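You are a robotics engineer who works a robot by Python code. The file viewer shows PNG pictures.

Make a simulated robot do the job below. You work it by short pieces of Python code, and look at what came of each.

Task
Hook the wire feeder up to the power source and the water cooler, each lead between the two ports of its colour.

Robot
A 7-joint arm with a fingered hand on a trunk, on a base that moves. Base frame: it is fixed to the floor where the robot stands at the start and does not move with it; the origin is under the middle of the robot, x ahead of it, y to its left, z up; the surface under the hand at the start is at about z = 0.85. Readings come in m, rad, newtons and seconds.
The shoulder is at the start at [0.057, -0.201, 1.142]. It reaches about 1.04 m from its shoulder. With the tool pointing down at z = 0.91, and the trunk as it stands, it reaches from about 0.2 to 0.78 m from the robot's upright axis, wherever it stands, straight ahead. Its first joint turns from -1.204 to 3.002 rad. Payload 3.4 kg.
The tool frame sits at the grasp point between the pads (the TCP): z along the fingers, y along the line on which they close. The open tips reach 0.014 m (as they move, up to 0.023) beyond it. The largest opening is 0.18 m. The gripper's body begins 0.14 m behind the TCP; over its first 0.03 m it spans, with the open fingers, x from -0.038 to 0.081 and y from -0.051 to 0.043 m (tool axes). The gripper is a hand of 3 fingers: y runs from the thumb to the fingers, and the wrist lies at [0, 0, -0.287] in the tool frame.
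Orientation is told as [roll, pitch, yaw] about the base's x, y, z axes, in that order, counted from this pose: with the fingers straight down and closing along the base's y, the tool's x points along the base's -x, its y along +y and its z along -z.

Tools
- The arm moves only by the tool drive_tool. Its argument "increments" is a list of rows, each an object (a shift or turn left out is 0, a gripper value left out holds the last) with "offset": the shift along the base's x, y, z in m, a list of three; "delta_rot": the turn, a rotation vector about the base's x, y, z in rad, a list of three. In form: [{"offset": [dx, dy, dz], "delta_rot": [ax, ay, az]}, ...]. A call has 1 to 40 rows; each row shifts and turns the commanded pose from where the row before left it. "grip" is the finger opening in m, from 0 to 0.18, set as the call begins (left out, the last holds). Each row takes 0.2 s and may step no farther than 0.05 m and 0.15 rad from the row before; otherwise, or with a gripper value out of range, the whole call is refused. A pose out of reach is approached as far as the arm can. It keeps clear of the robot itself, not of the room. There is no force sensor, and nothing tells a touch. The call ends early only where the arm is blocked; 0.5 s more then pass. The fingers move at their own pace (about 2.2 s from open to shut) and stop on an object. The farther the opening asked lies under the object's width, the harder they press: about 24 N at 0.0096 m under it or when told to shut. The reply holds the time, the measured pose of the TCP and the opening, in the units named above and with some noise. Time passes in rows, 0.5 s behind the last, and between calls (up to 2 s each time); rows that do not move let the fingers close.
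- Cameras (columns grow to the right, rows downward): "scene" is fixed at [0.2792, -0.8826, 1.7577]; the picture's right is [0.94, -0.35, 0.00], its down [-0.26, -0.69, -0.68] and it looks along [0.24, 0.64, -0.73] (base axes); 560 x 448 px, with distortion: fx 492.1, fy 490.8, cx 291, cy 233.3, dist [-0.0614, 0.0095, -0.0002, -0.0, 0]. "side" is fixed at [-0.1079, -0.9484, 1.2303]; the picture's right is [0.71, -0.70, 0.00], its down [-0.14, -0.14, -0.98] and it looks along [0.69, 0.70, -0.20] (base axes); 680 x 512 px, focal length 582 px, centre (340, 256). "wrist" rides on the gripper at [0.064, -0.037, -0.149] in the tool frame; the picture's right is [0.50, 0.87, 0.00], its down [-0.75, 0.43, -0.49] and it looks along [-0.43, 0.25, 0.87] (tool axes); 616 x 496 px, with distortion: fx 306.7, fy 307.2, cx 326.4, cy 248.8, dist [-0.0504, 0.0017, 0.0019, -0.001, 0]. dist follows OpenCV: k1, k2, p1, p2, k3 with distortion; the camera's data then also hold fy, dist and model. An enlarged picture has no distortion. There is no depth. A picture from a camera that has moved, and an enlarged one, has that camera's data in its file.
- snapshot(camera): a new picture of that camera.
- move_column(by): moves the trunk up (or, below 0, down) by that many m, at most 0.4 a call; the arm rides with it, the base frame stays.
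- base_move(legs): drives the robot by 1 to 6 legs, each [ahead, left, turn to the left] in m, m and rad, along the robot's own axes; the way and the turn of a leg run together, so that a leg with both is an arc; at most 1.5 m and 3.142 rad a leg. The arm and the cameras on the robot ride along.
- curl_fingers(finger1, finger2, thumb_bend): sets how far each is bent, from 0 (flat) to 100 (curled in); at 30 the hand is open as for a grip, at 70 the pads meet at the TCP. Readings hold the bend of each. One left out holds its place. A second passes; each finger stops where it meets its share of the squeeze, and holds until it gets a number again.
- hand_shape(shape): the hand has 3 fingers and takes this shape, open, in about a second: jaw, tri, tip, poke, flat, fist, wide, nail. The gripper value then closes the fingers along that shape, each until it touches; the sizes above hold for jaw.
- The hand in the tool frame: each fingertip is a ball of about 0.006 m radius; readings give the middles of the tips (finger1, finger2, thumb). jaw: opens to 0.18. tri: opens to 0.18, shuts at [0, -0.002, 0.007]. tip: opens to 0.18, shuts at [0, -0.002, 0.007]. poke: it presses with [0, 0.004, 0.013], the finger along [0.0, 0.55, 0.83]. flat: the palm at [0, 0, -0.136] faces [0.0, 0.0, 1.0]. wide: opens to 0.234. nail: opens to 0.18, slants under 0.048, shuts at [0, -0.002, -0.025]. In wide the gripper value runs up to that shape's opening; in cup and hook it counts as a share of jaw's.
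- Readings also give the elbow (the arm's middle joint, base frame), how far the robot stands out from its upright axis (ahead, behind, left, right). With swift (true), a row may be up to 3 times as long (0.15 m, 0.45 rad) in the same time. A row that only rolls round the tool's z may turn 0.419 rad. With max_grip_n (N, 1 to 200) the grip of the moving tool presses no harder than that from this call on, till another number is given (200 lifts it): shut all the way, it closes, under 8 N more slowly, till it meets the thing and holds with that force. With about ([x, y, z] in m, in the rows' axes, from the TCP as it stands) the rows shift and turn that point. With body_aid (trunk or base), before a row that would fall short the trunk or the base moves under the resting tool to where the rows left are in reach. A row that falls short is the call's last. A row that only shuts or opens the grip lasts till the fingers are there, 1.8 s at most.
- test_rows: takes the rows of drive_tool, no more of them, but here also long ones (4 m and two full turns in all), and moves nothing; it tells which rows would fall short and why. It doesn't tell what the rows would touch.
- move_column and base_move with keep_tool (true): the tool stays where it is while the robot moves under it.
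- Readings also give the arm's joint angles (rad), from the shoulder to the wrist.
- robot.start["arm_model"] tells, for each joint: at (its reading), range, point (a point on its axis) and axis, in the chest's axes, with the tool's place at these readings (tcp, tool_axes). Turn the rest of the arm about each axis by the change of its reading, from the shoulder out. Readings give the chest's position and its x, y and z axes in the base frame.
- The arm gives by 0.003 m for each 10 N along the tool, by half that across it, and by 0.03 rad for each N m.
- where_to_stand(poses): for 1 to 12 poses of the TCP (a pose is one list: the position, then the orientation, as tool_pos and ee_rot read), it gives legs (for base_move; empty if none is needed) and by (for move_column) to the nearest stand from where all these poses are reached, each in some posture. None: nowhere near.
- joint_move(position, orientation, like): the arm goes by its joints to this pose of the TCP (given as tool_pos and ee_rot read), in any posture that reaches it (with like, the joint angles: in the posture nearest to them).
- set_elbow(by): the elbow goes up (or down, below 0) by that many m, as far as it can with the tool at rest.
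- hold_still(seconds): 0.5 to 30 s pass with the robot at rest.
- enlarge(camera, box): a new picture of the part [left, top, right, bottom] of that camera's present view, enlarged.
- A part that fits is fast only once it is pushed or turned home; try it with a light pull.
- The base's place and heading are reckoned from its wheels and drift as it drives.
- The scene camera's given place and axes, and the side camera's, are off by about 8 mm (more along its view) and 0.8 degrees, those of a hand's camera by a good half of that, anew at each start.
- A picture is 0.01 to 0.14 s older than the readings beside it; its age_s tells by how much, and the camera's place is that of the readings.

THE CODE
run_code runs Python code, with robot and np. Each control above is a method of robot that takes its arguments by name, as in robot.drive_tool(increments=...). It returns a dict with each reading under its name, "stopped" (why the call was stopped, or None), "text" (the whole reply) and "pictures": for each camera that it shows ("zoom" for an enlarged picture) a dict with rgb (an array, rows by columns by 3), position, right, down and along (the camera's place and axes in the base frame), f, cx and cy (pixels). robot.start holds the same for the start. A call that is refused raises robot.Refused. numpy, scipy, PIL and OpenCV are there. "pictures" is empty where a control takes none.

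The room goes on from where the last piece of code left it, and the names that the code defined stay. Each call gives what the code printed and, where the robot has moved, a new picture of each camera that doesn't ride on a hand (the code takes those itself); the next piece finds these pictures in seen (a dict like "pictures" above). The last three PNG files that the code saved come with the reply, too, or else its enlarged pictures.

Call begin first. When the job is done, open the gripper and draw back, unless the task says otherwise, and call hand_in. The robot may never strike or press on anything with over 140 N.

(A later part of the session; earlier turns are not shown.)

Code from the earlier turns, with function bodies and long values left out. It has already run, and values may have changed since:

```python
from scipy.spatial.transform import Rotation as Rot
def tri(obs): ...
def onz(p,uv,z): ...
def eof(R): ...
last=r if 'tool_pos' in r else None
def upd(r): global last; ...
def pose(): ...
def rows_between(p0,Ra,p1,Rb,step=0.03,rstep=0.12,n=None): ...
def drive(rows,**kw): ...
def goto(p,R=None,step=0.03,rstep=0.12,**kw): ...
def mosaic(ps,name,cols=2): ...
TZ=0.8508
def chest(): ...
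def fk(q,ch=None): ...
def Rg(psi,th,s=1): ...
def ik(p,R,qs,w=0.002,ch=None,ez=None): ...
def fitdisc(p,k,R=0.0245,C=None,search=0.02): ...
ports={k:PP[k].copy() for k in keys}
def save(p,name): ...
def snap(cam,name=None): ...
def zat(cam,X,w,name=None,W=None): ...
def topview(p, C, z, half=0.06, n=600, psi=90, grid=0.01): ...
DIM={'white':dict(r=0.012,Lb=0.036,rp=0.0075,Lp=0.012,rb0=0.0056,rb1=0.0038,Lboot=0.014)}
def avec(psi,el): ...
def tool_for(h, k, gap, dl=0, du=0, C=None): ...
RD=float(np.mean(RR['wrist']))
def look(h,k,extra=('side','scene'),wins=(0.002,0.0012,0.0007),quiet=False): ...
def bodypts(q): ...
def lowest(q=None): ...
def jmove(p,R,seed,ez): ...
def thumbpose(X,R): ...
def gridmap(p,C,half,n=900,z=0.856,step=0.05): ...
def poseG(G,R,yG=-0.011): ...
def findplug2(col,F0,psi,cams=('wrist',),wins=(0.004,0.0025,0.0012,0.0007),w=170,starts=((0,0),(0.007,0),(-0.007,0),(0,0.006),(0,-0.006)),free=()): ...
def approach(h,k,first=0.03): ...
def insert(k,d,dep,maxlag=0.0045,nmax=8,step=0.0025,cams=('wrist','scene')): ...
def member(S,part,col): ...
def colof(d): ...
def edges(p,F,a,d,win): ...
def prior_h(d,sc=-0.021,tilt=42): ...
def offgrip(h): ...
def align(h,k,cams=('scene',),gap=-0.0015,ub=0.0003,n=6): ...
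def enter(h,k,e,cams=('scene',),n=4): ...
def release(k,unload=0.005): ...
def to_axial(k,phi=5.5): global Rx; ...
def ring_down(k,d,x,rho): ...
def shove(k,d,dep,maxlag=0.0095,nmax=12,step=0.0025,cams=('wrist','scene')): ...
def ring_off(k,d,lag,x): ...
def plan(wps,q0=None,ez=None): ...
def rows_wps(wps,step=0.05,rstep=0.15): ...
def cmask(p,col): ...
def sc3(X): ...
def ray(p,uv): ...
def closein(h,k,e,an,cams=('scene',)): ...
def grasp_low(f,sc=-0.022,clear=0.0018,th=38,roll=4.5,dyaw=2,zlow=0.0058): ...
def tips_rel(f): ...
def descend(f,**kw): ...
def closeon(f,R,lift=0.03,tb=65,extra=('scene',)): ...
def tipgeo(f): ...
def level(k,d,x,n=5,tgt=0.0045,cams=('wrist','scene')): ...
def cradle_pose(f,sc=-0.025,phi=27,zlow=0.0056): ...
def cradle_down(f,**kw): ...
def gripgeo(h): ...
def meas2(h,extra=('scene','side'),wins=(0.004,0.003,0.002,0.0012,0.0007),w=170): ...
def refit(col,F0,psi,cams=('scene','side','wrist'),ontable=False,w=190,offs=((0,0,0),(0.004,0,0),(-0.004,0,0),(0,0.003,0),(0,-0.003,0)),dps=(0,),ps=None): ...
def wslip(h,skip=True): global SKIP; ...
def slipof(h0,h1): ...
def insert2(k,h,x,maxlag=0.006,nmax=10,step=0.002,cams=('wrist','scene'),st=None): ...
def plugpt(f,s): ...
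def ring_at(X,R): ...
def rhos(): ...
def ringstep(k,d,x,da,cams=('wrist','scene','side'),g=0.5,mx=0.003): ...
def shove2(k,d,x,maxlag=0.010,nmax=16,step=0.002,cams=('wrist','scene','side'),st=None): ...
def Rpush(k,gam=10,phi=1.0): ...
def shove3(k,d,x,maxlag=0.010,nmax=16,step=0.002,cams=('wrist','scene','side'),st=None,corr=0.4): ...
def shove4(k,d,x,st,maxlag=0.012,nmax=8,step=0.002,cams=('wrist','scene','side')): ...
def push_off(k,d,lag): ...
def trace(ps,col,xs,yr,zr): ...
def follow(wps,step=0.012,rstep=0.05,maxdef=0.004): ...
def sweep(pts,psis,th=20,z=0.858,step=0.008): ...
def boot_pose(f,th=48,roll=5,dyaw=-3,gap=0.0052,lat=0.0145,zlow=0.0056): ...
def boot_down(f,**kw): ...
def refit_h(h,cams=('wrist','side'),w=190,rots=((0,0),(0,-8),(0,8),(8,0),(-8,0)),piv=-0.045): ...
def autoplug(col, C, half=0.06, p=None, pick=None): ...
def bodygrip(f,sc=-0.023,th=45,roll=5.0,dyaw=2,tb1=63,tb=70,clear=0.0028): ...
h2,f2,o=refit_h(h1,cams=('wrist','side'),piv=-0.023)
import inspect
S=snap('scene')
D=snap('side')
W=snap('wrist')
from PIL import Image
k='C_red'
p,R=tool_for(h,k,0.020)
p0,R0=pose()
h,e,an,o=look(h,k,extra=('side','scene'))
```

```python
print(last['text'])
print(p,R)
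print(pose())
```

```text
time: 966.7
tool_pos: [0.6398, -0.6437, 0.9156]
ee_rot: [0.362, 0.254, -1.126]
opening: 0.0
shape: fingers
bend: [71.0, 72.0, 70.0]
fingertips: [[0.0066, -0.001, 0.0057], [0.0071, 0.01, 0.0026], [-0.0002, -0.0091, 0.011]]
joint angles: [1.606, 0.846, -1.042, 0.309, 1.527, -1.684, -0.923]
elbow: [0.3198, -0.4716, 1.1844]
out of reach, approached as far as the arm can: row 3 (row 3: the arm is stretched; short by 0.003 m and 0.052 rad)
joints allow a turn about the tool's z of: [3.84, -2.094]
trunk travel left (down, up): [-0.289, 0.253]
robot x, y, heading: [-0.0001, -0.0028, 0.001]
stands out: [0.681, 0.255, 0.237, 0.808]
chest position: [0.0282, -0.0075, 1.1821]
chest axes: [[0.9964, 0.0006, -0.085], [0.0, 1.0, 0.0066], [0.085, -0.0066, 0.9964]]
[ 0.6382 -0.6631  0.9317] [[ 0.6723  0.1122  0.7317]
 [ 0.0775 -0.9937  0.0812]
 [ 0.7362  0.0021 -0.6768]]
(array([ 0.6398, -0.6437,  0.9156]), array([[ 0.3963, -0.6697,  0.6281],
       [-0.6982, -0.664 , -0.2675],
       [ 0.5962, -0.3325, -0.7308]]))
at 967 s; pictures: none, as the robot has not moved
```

```python
import types,dis
# which globals do my helpers rely on?
used=set()
def names(co):
    s={i.argval for i in dis.get_instructions(co) if i.opname=='LOAD_GLOBAL'}
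    for c in co.co_consts:
        if isinstance(c,types.CodeType): s|=names(c)
    return s
import builtins
G=globals()
dep={}
for n_,v_ in list(G.items()):
    if isinstance(v_,types.FunctionType) and v_.__globals__ is G:
        for x_ in names(v_.__code__):
            if x_ in G and not isinstance(G[x_],(types.FunctionType,types.ModuleType,type)): dep.setdefault(x_,[]).append(n_)
for x_,v_ in dep.items(): print(x_,type(G[x_]).__name__,v_[:6])
print(sorted(n_ for n_,v_ in G.items() if isinstance(v_,types.FunctionType)))
```

```text
robot Robot ['zoom', 'drive', 'snap', 'zat', 'zw', 'collect']
R0 ndarray ['Rof', 'eof']
last dict ['pose', 'goto', 'tips_world', 'chest', 'grasp_pose', 'rp']
DC dict ['snap', 'zat']
SIDE dict ['zat']
SCENE dict ['zat']
PT ndarray ['fk']
q0 ndarray ['fk', 'bodypts']
AM dict ['fk']
AX ndarray ['fk', 'bodypts']
QR ndarray ['ik']
YAW dict ['axes', 'tool_for', 'fitin', 'to_axial', 'Rpush']
ports dict ['rectify', 'fitdisc', 'collect', 'tool_for', 'rel', 'reg']
OBS list ['collect', 'res']
VIEWS list ['collect']
cams list ['unpack', 'res']
keys list ['unpack']
ANG ndarray ['hulls']
SKIP set ['edges']
TZ float ['fitplug', 'grasp_pose', 'lowest', 'sweep_ok', 'findplug', 'findplug2']
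TH int ['grasp_pose', 'tool_for']
RB float ['grasp_pose']
Ra ndarray ['rp']
B ndarray ['rp']
p0 ndarray ['rp']
RD float ['reg', 'unitshift']
Rx ndarray ['ringpose', 'to_axial', 'ring_down', 'ring_off']
DIM dict ['findplug', 'findplug2', 'colof', 'refit', 'autoplug']
SEED_A list ['to_axial']
ps list ['sc3']
sd list ['sc3']
['KD', 'RC', 'Rax', 'Rg', 'Rhook', 'Rof', 'Rpush', '_edges', 'align', 'approach', 'autoplug', 'avec', 'axes', 'bend_for', 'bodygrip', 'bodypts', 'boot_down', 'boot_pose', 'chest', 'closein', 'closeon', 'cmask', 'collect', 'colof', 'corr', 'cradle_down', 'cradle_pose', 'creep', 'curl3', 'descend', 'distance_transform_edt', 'drive', 'edges', 'enter', 'eof', 'facex', 'findplug', 'findplug2', 'fitdisc', 'fitin', 'fitplug', 'fk', 'flip', 'follow', 'frame', 'gaussian_filter1d', 'goto', 'grasp_low', 'grasp_pose', 'gridmap', 'gripgeo', 'hulls', 'ik', 'inhand', 'insert', 'insert2', 'jmove', 'least_squares', 'level', 'look', 'lookin', 'lowest', 'map_coordinates', 'meas', 'meas2', 'member', 'mosaic', 'mp', 'names', 'nudge', 'offgrip', 'onz', 'outhand', 'overlay', 'parts', 'perr', 'pinch', 'plan', 'plugpt', 'pose', 'poseG', 'prior_h', 'proj', 'push', 'push_off', 'ray', 'rectify', 'refit', 'refit_h', 'reg', 'rel', 'release', 'res', 'rhos', 'ring_at', 'ring_down', 'ring_off', 'ringc', 'ringpose', 'ringstep', 'ringto', 'rows_between', 'rows_wps', 'rp', 'sample', 'save', 'sc3', 'sdist', 'settle', 'shove', 'shove2', 'shove3', 'shove4', 'show', 'slipof', 'snap', 'sweep', 'sweep_ok', 'swing', 'teal', 'thumbpose', 'tipgeo', 'tips_rel', 'tips_world', 'to_axial', 'tool_for', 'topview', 'trace', 'tri', 'unitshift', 'unpack', 'upd', 'wslip', 'zat', 'zoom', 'zw']
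at 967 s; pictures: none, as the robot has not moved
```

```python
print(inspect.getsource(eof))
def Rof(e,_R=np.diag([-1.,1,-1])): return Rot.from_euler('xyz',e).as_matrix()@_R
def eof(R,_R=np.diag([-1.,1,-1])): return Rot.from_matrix(R@_R.T).as_euler('xyz')
R0=np.diag([-1.,1,-1])
import copy
KEEP={n_:copy.deepcopy(globals()[n_]) for n_ in ['PT','q0','AM','AX','QR','YAW','ports','ANG','TZ','RD','DC','SEED_A','SEED_T','SIDE','SCENE']}
KEEPF={n_:v_ for n_,v_ in globals().items() if isinstance(v_,types.FunctionType)}
def guard():
    for n_,v_ in KEEPF.items():
        if not isinstance(globals().get(n_),types.FunctionType): print('RESTORED',n_);globals()[n_]=v_
    for n_ in ['PT','q0','AX','QR','ANG','TZ','RD']:
        if np.shape(globals()[n_])!=np.shape(KEEP[n_]) or not np.allclose(globals()[n_],KEEP[n_]): print('RESTORED',n_);globals()[n_]=copy.deepcopy(KEEP[n_])
print(pose())
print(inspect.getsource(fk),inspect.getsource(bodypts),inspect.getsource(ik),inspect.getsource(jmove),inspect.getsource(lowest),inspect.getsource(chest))
print(fk(np.array(last['joint angles'])))
print(bodypts(np.array(last['joint angles'])))
for kk in ['P_green','F_green','F_blue','C_blue','C_red']:
    for c in ['scene','side']:
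        try:
            fd=fitdisc(zat(c,ports[kk],{'scene':94,'side':114}[c]),kk,R=RD,search=0.01)
            print(kk,c,None if fd is None else ((fd['C']-ports[kk])*1000).round(1))
        except Exception as ex: print(kk,c,ex)
S=snap('scene');D=snap('side')
Image.fromarray(S['rgb']).resize((1120,896)).save('a.png');Image.fromarray(D['rgb']).resize((1360,1024)).save('b.png')
```

```text
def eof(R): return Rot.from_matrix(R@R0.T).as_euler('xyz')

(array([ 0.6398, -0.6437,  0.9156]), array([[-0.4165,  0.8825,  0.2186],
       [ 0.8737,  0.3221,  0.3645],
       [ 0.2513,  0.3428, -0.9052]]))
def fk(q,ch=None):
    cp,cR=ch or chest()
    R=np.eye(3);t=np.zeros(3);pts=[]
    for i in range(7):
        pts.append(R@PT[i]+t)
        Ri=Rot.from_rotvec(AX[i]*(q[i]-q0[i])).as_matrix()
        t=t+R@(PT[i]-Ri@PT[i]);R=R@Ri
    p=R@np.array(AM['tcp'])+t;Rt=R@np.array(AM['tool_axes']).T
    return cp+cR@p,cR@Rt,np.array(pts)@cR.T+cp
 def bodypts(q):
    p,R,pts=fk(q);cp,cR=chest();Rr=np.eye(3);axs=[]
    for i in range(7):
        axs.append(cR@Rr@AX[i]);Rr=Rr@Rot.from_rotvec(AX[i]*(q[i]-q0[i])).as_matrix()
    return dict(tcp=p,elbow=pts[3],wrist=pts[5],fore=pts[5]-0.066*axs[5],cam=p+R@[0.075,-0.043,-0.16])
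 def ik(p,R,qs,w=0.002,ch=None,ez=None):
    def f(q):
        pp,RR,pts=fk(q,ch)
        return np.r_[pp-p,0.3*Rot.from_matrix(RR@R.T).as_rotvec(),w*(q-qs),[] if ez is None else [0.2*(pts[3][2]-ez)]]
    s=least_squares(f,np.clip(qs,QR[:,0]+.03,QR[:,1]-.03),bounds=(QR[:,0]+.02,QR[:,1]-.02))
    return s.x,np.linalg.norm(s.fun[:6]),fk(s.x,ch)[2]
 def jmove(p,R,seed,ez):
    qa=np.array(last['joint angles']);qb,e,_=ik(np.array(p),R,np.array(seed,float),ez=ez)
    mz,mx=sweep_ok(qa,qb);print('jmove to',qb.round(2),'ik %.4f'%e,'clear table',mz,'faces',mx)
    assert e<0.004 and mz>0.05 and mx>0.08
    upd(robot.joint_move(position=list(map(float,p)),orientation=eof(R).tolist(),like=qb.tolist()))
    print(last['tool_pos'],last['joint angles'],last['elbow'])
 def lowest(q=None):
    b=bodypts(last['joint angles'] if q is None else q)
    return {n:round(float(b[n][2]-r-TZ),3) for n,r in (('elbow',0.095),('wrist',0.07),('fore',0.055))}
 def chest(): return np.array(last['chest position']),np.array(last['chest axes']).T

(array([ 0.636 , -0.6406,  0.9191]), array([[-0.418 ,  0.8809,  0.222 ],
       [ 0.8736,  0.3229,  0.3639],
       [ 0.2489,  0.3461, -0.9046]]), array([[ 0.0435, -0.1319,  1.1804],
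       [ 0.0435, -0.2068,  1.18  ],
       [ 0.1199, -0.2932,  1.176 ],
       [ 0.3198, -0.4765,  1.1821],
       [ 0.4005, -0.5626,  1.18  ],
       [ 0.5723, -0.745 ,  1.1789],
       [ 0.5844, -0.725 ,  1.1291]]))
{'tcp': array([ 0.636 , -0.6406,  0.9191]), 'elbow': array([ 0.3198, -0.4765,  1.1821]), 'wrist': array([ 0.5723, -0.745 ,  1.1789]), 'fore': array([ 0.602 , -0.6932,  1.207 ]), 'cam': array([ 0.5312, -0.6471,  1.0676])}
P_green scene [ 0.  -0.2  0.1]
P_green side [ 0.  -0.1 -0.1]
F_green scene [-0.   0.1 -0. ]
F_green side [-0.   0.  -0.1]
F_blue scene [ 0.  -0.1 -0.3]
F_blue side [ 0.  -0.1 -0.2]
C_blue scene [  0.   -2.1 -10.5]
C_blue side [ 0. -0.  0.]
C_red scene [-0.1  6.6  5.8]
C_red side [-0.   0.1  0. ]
at 967 s; pictures: a.png, b.png
```

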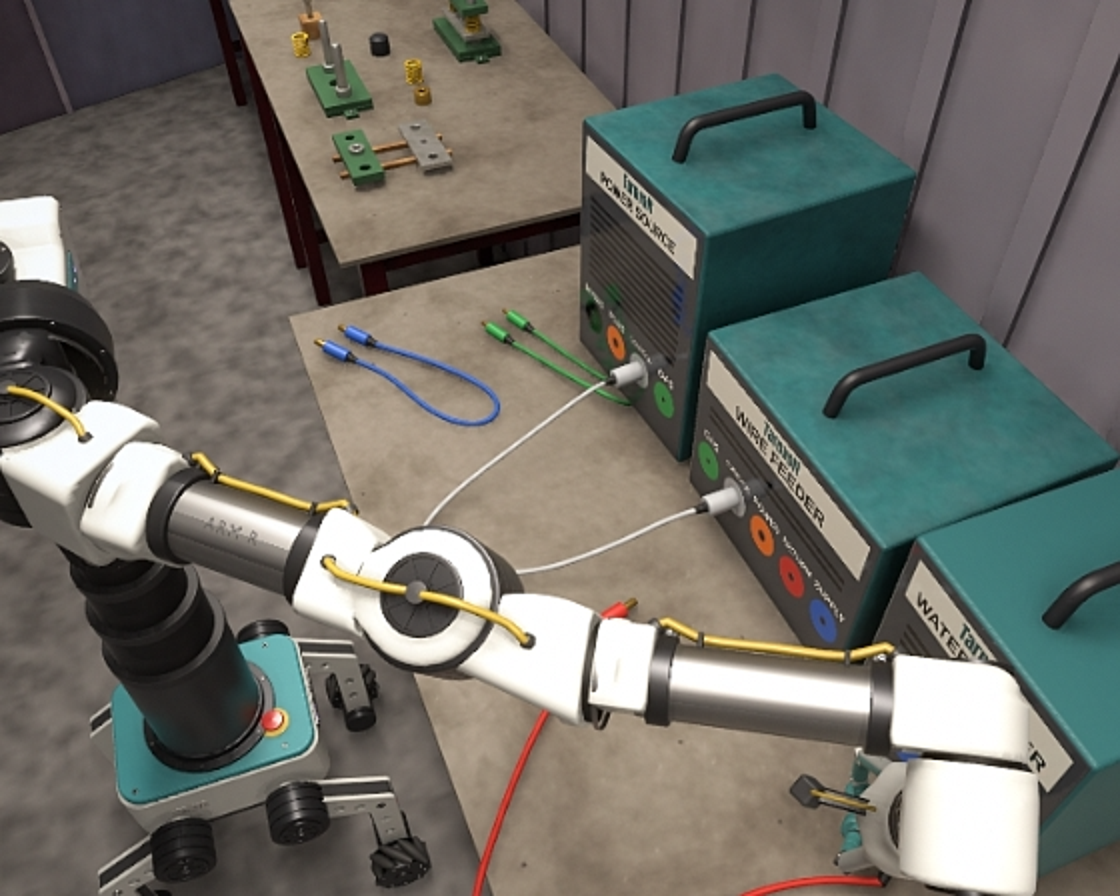

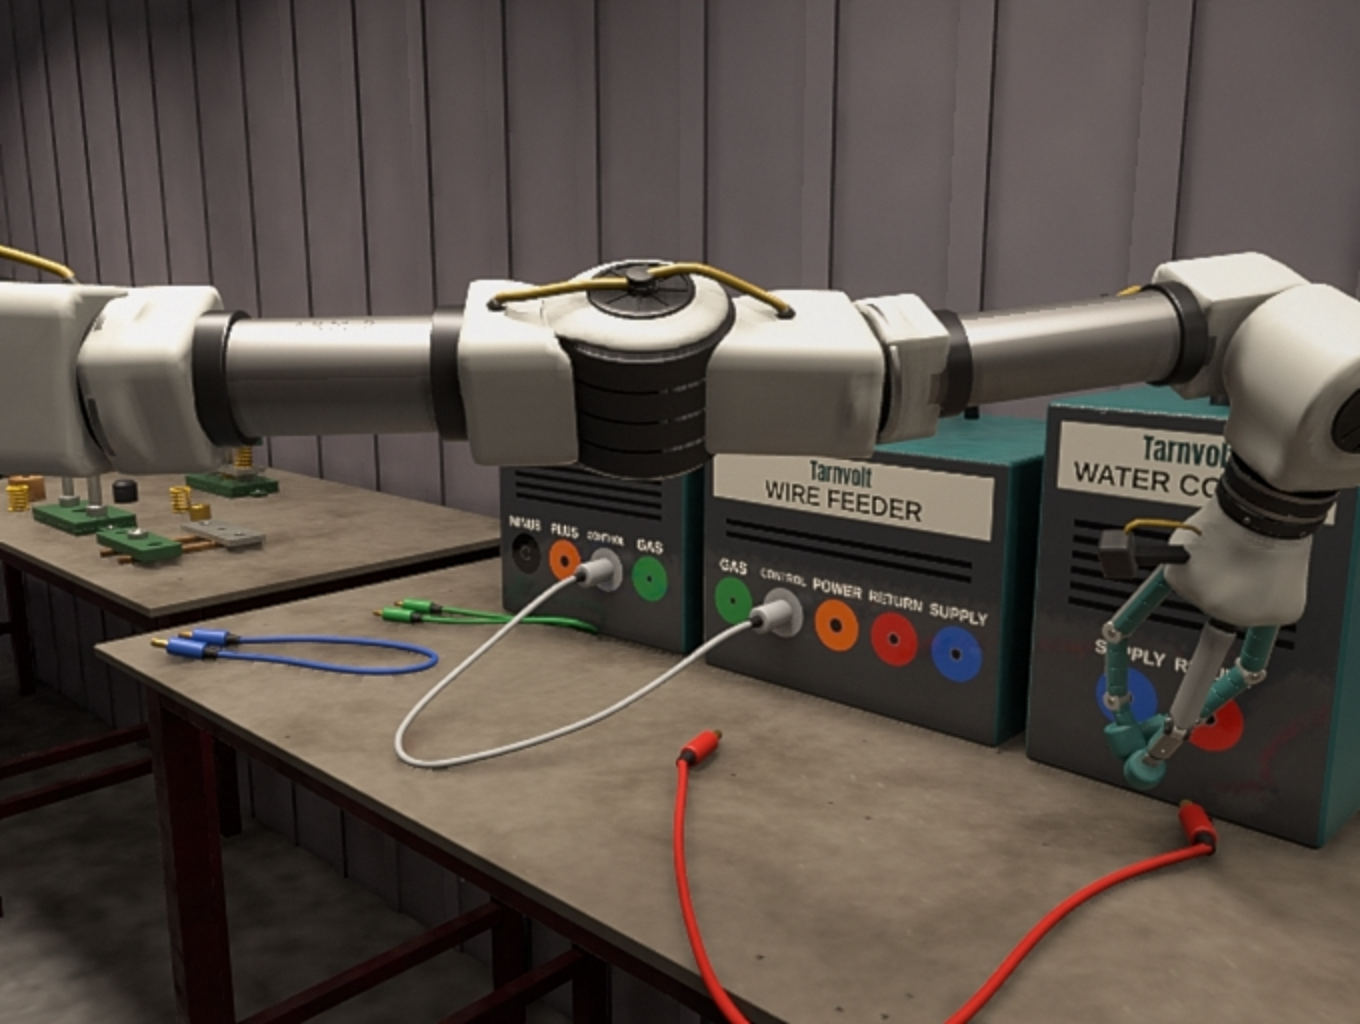

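```python
goto([0.585,-0.62,0.95],step=0.02)
pc,Rc=pose()
print(robot.test_rows(increments=rows_between(pc,Rc,[0.59,-0.62,0.96],Rg(40,40)))['text'])
plan([([0.59,-0.62,0.96],40,40)])
goto([0.59,-0.62,0.96],Rg(40,40),step=0.02,rstep=0.1)
upd(robot.curl_fingers(finger1=55,finger2=55,thumb_bend=55))
upd(robot.curl_fingers(finger1=70,finger2=70,thumb_bend=57.5))
print(last['text'],lowest())
W=snap('wrist');Image.fromarray(W['rgb']).resize((1232,992)).save('c.png')
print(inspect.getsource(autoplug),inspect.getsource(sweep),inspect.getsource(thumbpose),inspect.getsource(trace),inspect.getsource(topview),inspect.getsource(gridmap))
```

```text
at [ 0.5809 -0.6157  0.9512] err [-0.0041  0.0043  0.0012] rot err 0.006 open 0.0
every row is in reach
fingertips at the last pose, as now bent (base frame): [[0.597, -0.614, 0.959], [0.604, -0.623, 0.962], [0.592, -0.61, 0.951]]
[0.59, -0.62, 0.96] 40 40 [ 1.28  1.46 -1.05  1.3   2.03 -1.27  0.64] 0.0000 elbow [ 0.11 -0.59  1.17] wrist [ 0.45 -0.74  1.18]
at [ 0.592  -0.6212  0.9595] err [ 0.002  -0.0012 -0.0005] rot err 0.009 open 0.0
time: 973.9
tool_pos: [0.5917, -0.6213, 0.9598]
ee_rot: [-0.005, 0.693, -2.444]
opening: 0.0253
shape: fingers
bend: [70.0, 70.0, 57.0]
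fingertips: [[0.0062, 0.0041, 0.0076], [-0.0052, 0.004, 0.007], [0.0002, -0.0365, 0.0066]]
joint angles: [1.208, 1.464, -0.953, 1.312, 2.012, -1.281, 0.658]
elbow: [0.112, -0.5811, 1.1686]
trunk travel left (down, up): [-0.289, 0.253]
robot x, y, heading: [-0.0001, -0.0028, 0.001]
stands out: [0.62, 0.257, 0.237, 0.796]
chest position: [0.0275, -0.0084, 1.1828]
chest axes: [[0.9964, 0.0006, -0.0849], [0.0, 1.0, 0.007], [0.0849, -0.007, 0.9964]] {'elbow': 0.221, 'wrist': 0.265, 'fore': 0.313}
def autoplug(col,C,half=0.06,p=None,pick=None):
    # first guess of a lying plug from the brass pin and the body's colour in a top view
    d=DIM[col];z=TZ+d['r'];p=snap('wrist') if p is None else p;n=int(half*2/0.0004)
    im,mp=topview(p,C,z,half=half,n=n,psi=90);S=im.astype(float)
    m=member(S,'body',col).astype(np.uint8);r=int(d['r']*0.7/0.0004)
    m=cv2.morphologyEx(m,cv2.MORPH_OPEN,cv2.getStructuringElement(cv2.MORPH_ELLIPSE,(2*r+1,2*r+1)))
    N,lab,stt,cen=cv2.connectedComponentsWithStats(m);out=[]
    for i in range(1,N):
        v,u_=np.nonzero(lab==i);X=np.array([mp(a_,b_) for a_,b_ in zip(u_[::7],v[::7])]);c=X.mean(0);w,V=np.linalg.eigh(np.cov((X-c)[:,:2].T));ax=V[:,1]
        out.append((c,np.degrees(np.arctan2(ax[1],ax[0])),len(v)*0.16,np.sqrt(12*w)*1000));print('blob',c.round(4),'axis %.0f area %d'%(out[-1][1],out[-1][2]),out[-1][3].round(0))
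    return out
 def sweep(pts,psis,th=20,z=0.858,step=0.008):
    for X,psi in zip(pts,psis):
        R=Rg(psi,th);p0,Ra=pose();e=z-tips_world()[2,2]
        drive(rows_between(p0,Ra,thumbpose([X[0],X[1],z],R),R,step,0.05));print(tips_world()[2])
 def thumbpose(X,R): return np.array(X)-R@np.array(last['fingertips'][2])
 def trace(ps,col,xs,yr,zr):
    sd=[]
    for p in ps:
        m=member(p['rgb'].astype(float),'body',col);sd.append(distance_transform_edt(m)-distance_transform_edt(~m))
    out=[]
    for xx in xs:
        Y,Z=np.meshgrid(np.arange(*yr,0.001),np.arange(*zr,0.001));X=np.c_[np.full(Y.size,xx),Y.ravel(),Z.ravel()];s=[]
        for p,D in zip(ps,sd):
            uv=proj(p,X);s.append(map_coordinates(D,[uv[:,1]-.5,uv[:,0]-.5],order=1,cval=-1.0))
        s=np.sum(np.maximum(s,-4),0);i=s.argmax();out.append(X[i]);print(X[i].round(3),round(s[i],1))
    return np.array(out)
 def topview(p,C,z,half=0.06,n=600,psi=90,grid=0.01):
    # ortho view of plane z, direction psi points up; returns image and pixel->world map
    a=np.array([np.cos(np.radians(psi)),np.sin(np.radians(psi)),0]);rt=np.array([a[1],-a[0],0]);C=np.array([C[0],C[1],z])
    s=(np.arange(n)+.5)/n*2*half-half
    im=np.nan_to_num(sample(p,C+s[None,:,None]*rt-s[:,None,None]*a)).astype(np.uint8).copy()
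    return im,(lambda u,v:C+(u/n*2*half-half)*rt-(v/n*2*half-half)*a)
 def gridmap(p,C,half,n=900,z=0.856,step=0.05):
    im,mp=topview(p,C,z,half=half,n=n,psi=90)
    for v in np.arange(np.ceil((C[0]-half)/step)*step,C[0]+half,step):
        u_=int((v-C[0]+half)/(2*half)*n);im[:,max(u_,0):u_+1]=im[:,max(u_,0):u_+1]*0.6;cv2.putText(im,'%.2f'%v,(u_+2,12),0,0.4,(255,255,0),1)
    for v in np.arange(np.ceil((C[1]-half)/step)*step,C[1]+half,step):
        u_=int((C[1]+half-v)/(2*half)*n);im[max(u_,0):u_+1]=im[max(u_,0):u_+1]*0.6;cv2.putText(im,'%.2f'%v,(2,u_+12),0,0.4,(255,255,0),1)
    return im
at 974 s; pictures: scene, side, c.png
```

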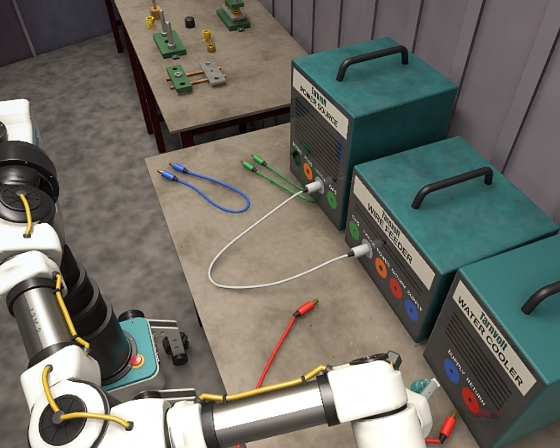

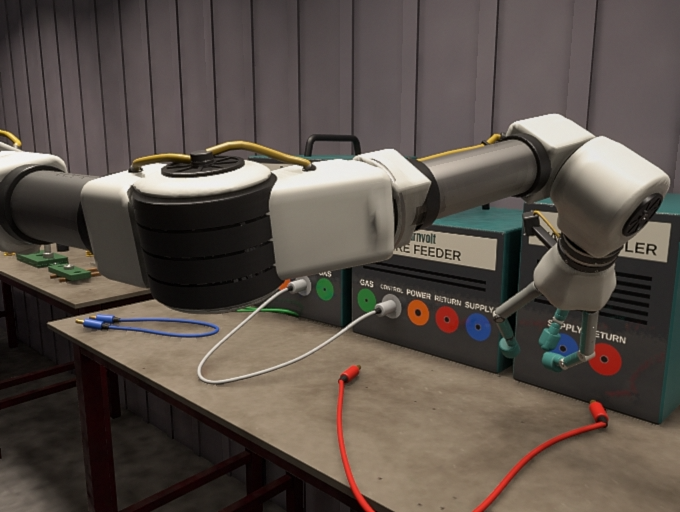

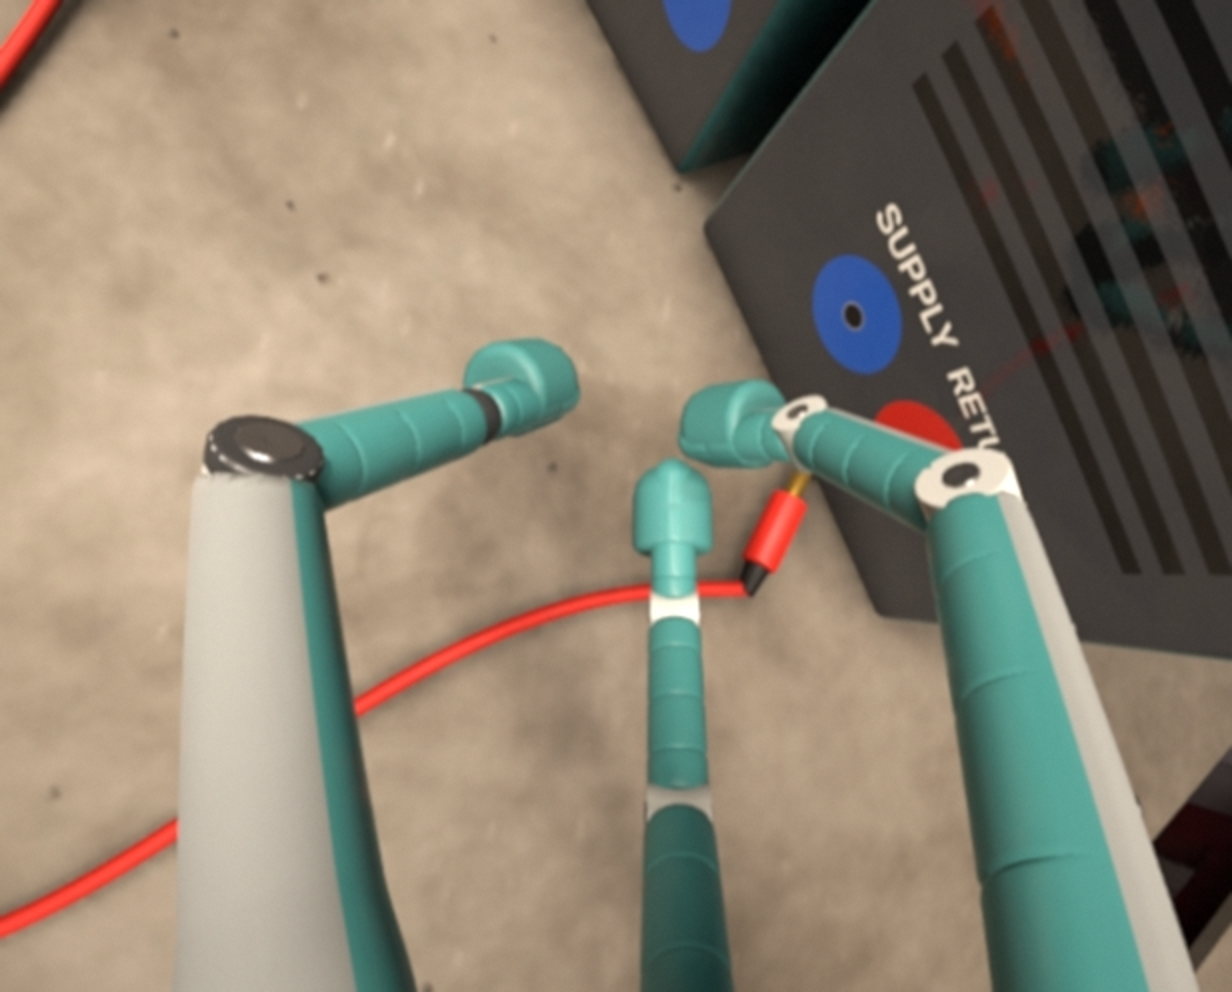

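```python
W=snap('wrist')
save(gridmap(W,[0.55,-0.6],0.22),'a.png')
X=onz(W,(776/2,530/2),TZ+0.0088) if True else None
print(X)
out=autoplug('red',X,half=0.04,p=W)
```

```text
[ 0.6649 -0.667   0.8596]
blob [ 0.6649 -0.6665  0.8596] axis -148 area 790 [20. 38.]
at 974 s; pictures: a.png
```

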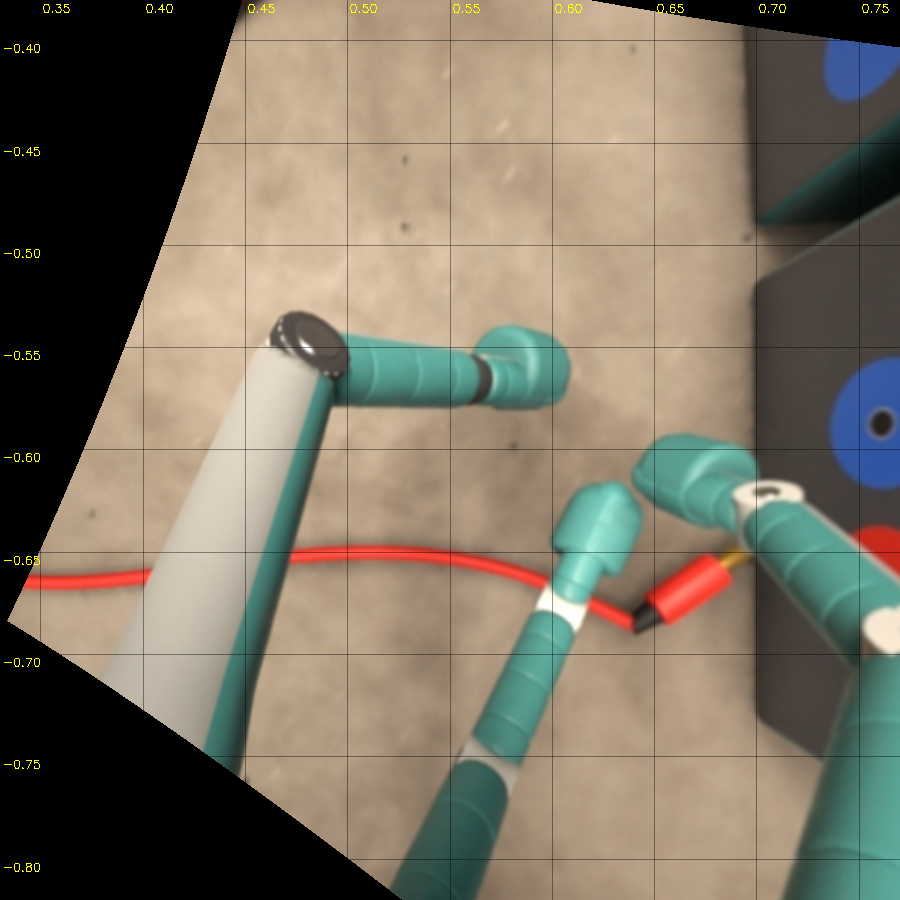

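```python
c=out[0][0];F0=c+0.0182*avec(np.radians(32),0)
f,o=refit('red',F0,32,cams=('wrist','side','scene'),ontable=True)
pg,Rq=grasp_low(f,sc=-0.023,th=45,roll=5.0,clear=0.0028,zlow=0.0048,dyaw=-1)
print(pg)
pc,Rc=pose()
print(robot.test_rows(increments=rows_between(pc,Rc,pg+[-0.01,0,0.04],Rq)+[{'offset':[0.01,0,-0.04]}])['text'])
goto(pg+[-0.01,0,0.04],Rq,step=0.02)
f,o=refit('red',f['F'],f['psi'],cams=('wrist','side','scene'),ontable=True)
mosaic(o+[snap('wrist')],'a.png');print(last['joint angles'],lowest())
```

```text
F [ 0.6805 -0.6589  0.8596] psi 34.4 el 0.0 [33, 157, 229] 0.06
[ 0.6647 -0.6861  0.8638]
every row is in reach
fingertips at the last pose, as now bent (base frame): [[0.675, -0.683, 0.863], [0.668, -0.688, 0.855], [0.649, -0.652, 0.856]]
at [ 0.6578 -0.6845  0.9039] err [0.0031 0.0016 0.0001] rot err 0.008 open 0.0252
F [ 0.6796 -0.6585  0.8596] psi 34.3 el -0.0 [200, 153, 105] 0.13
[1.197, 1.281, -0.969, 0.941, 2.021, -1.14, 0.436] {'elbow': 0.189, 'wrist': 0.187, 'fore': 0.242}
at 976 s; pictures: scene, side, a.png
```

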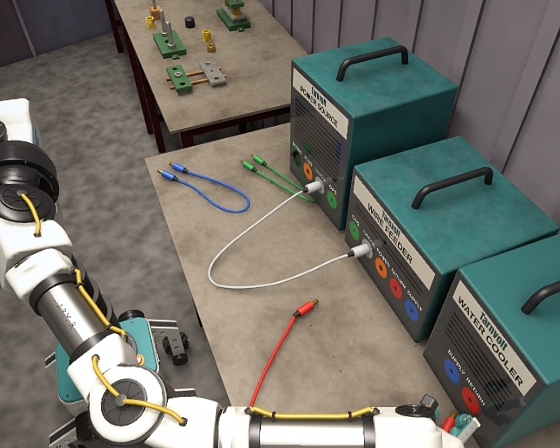

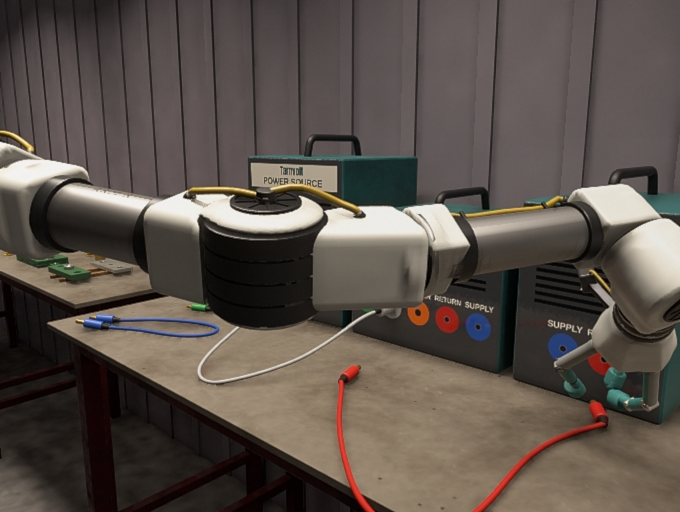

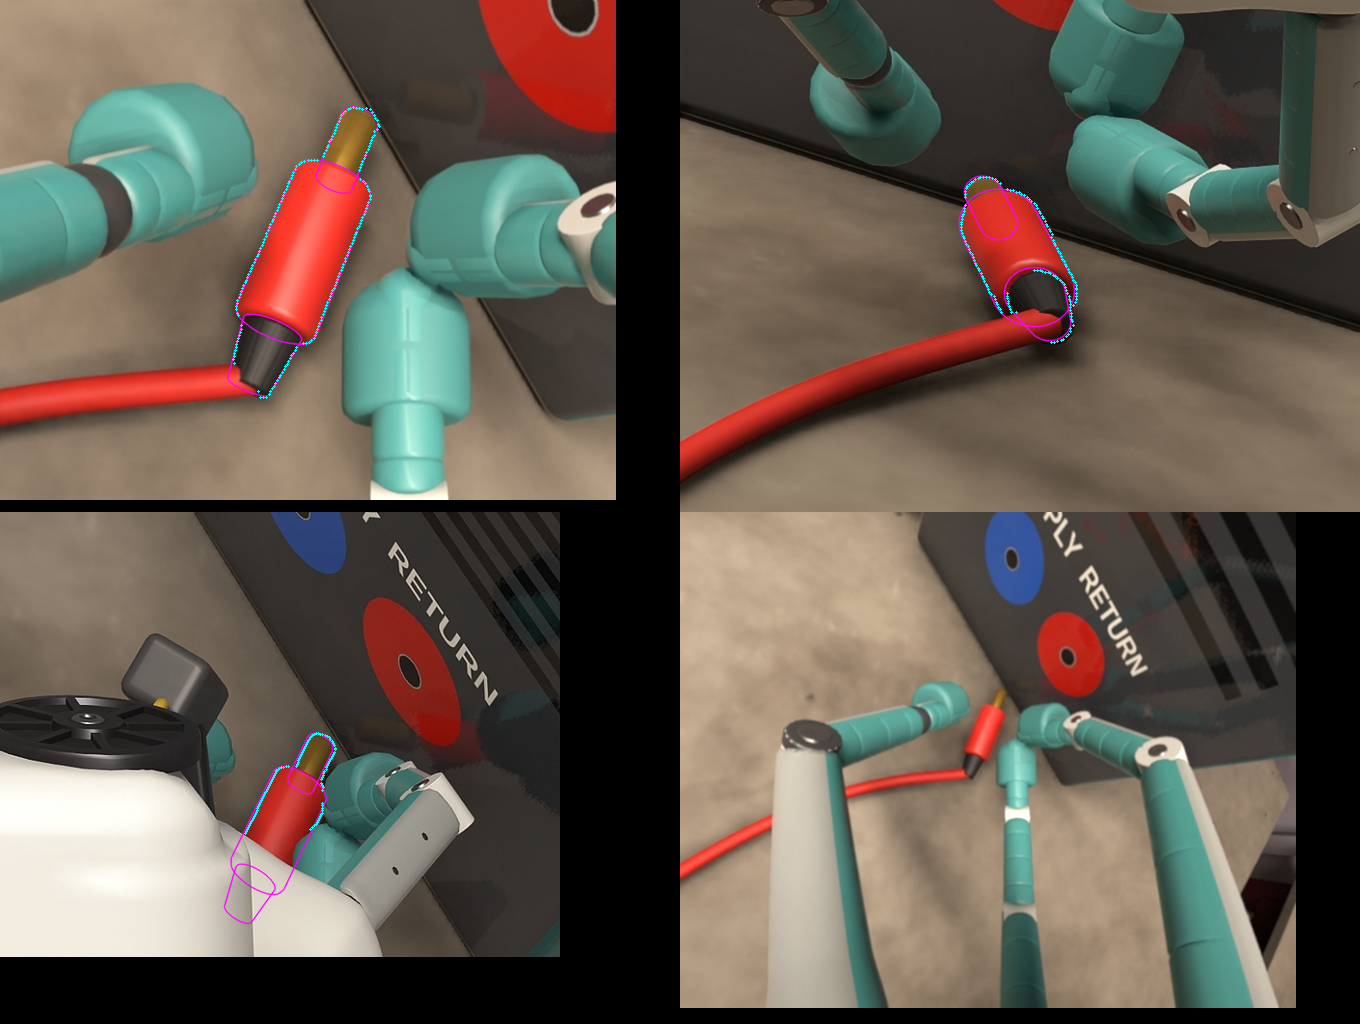

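```python
a_=avec(np.radians(34.4),0);pS=zat('scene',np.array([0.6805,-0.6589,0.8596])-0.018*a_,94);W=snap('wrist')
pc,Rc=pose()
for uw,us in [((397,207),(396,261)),((480,238),(418,276))]:
    X=tri([W,pS],[uw,us]) if 'ps' in inspect.signature(tri).parameters else None
    print(X)
```

```text
None
None
at 976 s; pictures: 2001_zoom.png
```

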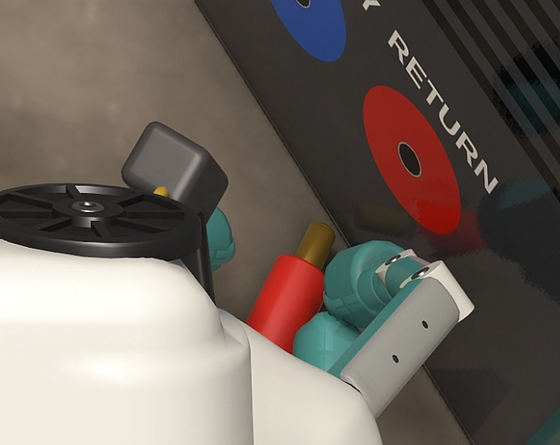

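```python
for uw,us in [((397,207),(395,260)),((480,238),(418,275))]:
    X,r_=tri([(W,uw),(pS,us)]);print(X,r_,'tool',Rc.T@(X-pc),'at grasp',X-pc+pg)
X=onz(pS,(473,310),0.945);print(X,X-pc+pg)
```

```text
[ 0.6714 -0.6855  0.9411] [0.0003, 0.0003] tool [ 0.0335  0.0114 -0.0178] at grasp [ 0.6782 -0.6872  0.9011]
[ 0.6524 -0.7024  0.9885] [0.0002, 0.0002] tool [ 0.0494  0.0191 -0.0685] at grasp [ 0.6593 -0.704   0.9484]
[ 0.6825 -0.7067  0.945 ] [ 0.6894 -0.7083  0.9049]
at 976 s; pictures: none, as the robot has not moved
```

```python
h,Rq=bodygrip(f,dyaw=0)
drive([{'offset':[-0.002,0,0.004]}]*6)
h,f2,o=refit_h(h)
mosaic(o,'a.png');print(last['fingertips'],last['bend'])
```

```text
at [ 0.662  -0.6846  0.8886] err [-0.0018  0.0013 -0.0012] rot err 0.005 open 0.0252
True [[-19.7, -16.7, 5.3], [-27.4, -16.8, -2.1], [-24.3, 23.1, -1.9]]
settled 1 err mm [-0.1 -0.7 -1.6] rot [-0.002  0.003  0.003]
tips a,l,u [[-17.1, -17.5, 4.7], [-26.6, -17.3, -1.1], [-23.2, 22.5, -1.1]] [[0.0067, 0.0041, 0.0087], [-0.0041, 0.0035, 0.0061], [0.0007, -0.0362, 0.006]] {'elbow': 0.174, 'wrist': 0.149, 'fore': 0.207}
[[-19.0, -18.0, 5.2], [-29.4, -15.6, -2.2], [-24.0, 14.6, -1.4]]
[[-19.6, -17.5, 4.9], [-29.4, -15.5, -2.3], [-24.0, 14.8, -1.5]]
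[[0.0062, 0.0037, 0.0084], [-0.0058, 0.0037, 0.0081], [0.0003, -0.023, 0.0106]] [69.0, 70.0, 65.0] [[-18.7, -16.7, 5.4], [-27.3, -17.4, -2.9], [-21.3, 9.4, -2.5]]
plug F [ 0.6743 -0.6699  0.8679] psi 22.2 el -12.1 n [167, 94] med 0.18 tilt 58.5 skew 10.6
  tips in plug frame [[-23.5, -8.7, 11.8], [-27.9, -13.7, -2.7], [-25.8, 12.9, 2.4]] angles [ 54. -11.  10.] dist [14.7 13.9 13.2]
[[0.0044, 0.0028, 0.0064], [-0.011, 0.005, 0.0101], [-0.0002, -0.0199, 0.0114]] [70.0, 67.0, 68.0]
at 987 s; pictures: scene, side, a.png
```

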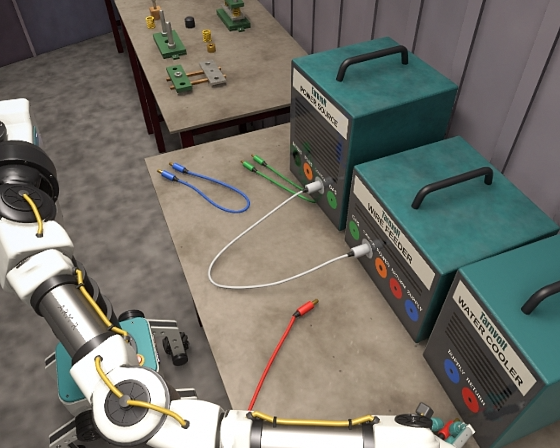

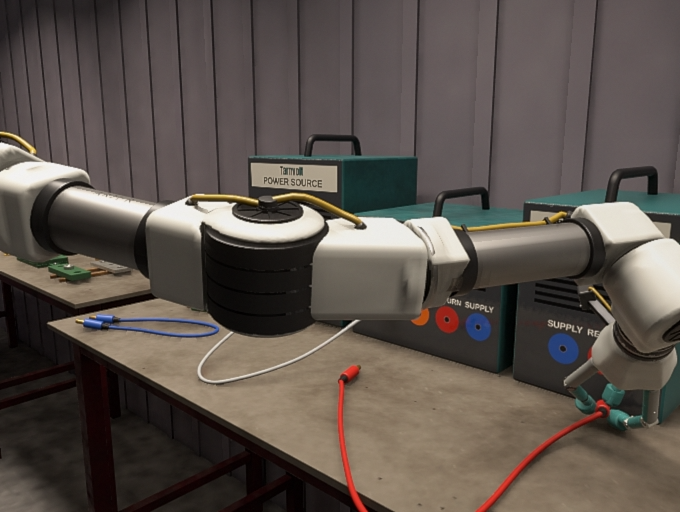

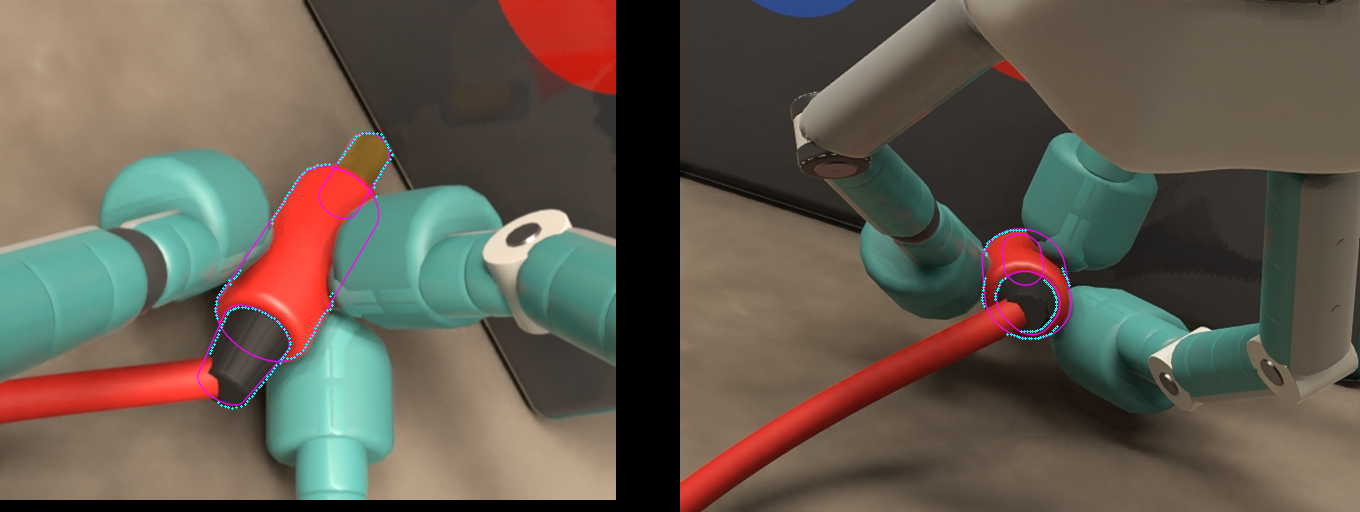

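```python
k='C_red'
pt,Rt=tool_for(h,k,0.035,du=-0.050)
goto(pt,Rt,step=0.01,rstep=0.05)
h,f2,o=refit_h(h)
mosaic(o,'a.png');print(last['fingertips'],last['bend'],lowest())
```

```text
at [ 0.6199 -0.6665  0.8833] err [ 0.0017 -0.0003 -0.0016] rot err 0.012 open 0.0074
plug F [ 0.6488 -0.6575  0.8698] psi -3.0 el -9.1 n [154, 3] med 0.11 tilt 67.6 skew 14.5
  tips in plug frame [[-21.9, -8.3, 11.4], [-25.3, -12.9, -4.3], [-23.6, 12.7, 1.7]] angles [ 54. -18.   8.] dist [14.1 13.7 12.8]
[[0.0058, 0.0001, 0.0069], [-0.0106, 0.0028, 0.0091], [-0.0005, -0.0212, 0.0135]] [71.0, 68.0, 69.0] {'elbow': 0.237, 'wrist': 0.118, 'fore': 0.176}
at 991 s; pictures: scene, side, a.png
```

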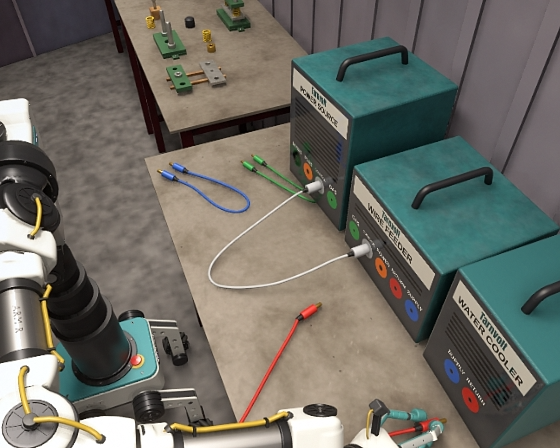

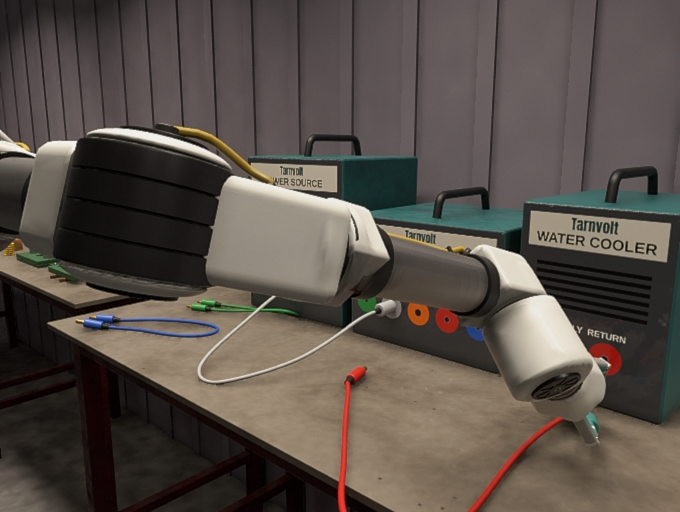

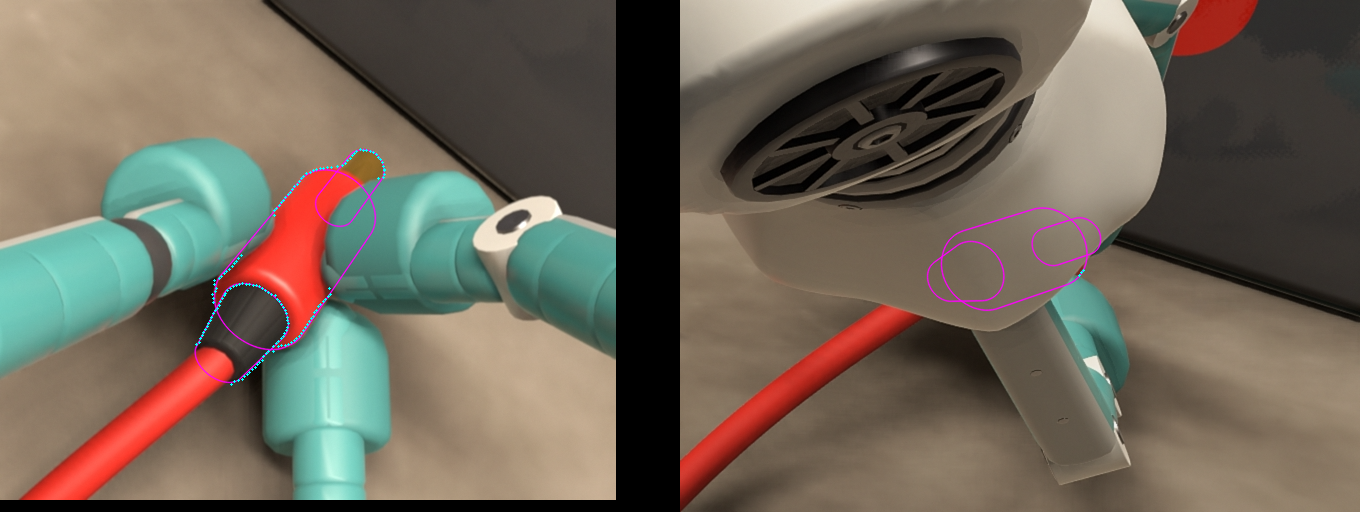

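```python
h,f2,o=refit_h(h,cams=('wrist','scene'))
for i in range(2):
    drive([{'offset':[0.001,0,0.005]}]*5)
    h,f2,o=refit_h(h,cams=('wrist','scene'))
    print(last['fingertips'],last['bend'],lowest())
mosaic(o,'a.png')
```

```text
plug F [ 0.6485 -0.6572  0.8707] psi -3.1 el -9.3 n [150, 163] med 0.15 tilt 67.7 skew 14.6
  tips in plug frame [[-21.4, -8.6, 10.5], [-24.7, -13.3, -5.2], [-23.1, 12.4, 0.8]] angles [ 51. -22.   4.] dist [13.5 14.3 12.4]
plug F [ 0.6558 -0.6562  0.8912] psi -2.7 el -10.7 n [134, 161] med 0.06 tilt 69.2 skew 14.1
  tips in plug frame [[-25.3, -8.9, 13.8], [-28.3, -13.6, -2.1], [-26.7, 12.1, 4.0]] angles [57. -9. 19.] dist [16.4 13.7 12.7]
[[0.0058, 0.0001, 0.0069], [-0.0106, 0.0028, 0.0091], [-0.0005, -0.0212, 0.0135]] [71.0, 68.0, 69.0] {'elbow': 0.244, 'wrist': 0.144, 'fore': 0.198}
plug F [ 0.6627 -0.656   0.9144] psi -2.6 el -11.1 n [132, 143] med 0.08 tilt 69.5 skew 13.8
  tips in plug frame [[-26.6, -9.9, 15.7], [-29.5, -14.5, -0.1], [-27.8, 11.1, 6.0]] angles [58. -0. 28.] dist [18.6 14.5 12.6]
[[0.0058, 0.0001, 0.0069], [-0.0106, 0.0028, 0.0091], [-0.0005, -0.0212, 0.0135]] [71.0, 68.0, 69.0] {'elbow': 0.247, 'wrist': 0.168, 'fore': 0.218}
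at 994 s; pictures: scene, side, a.png
```

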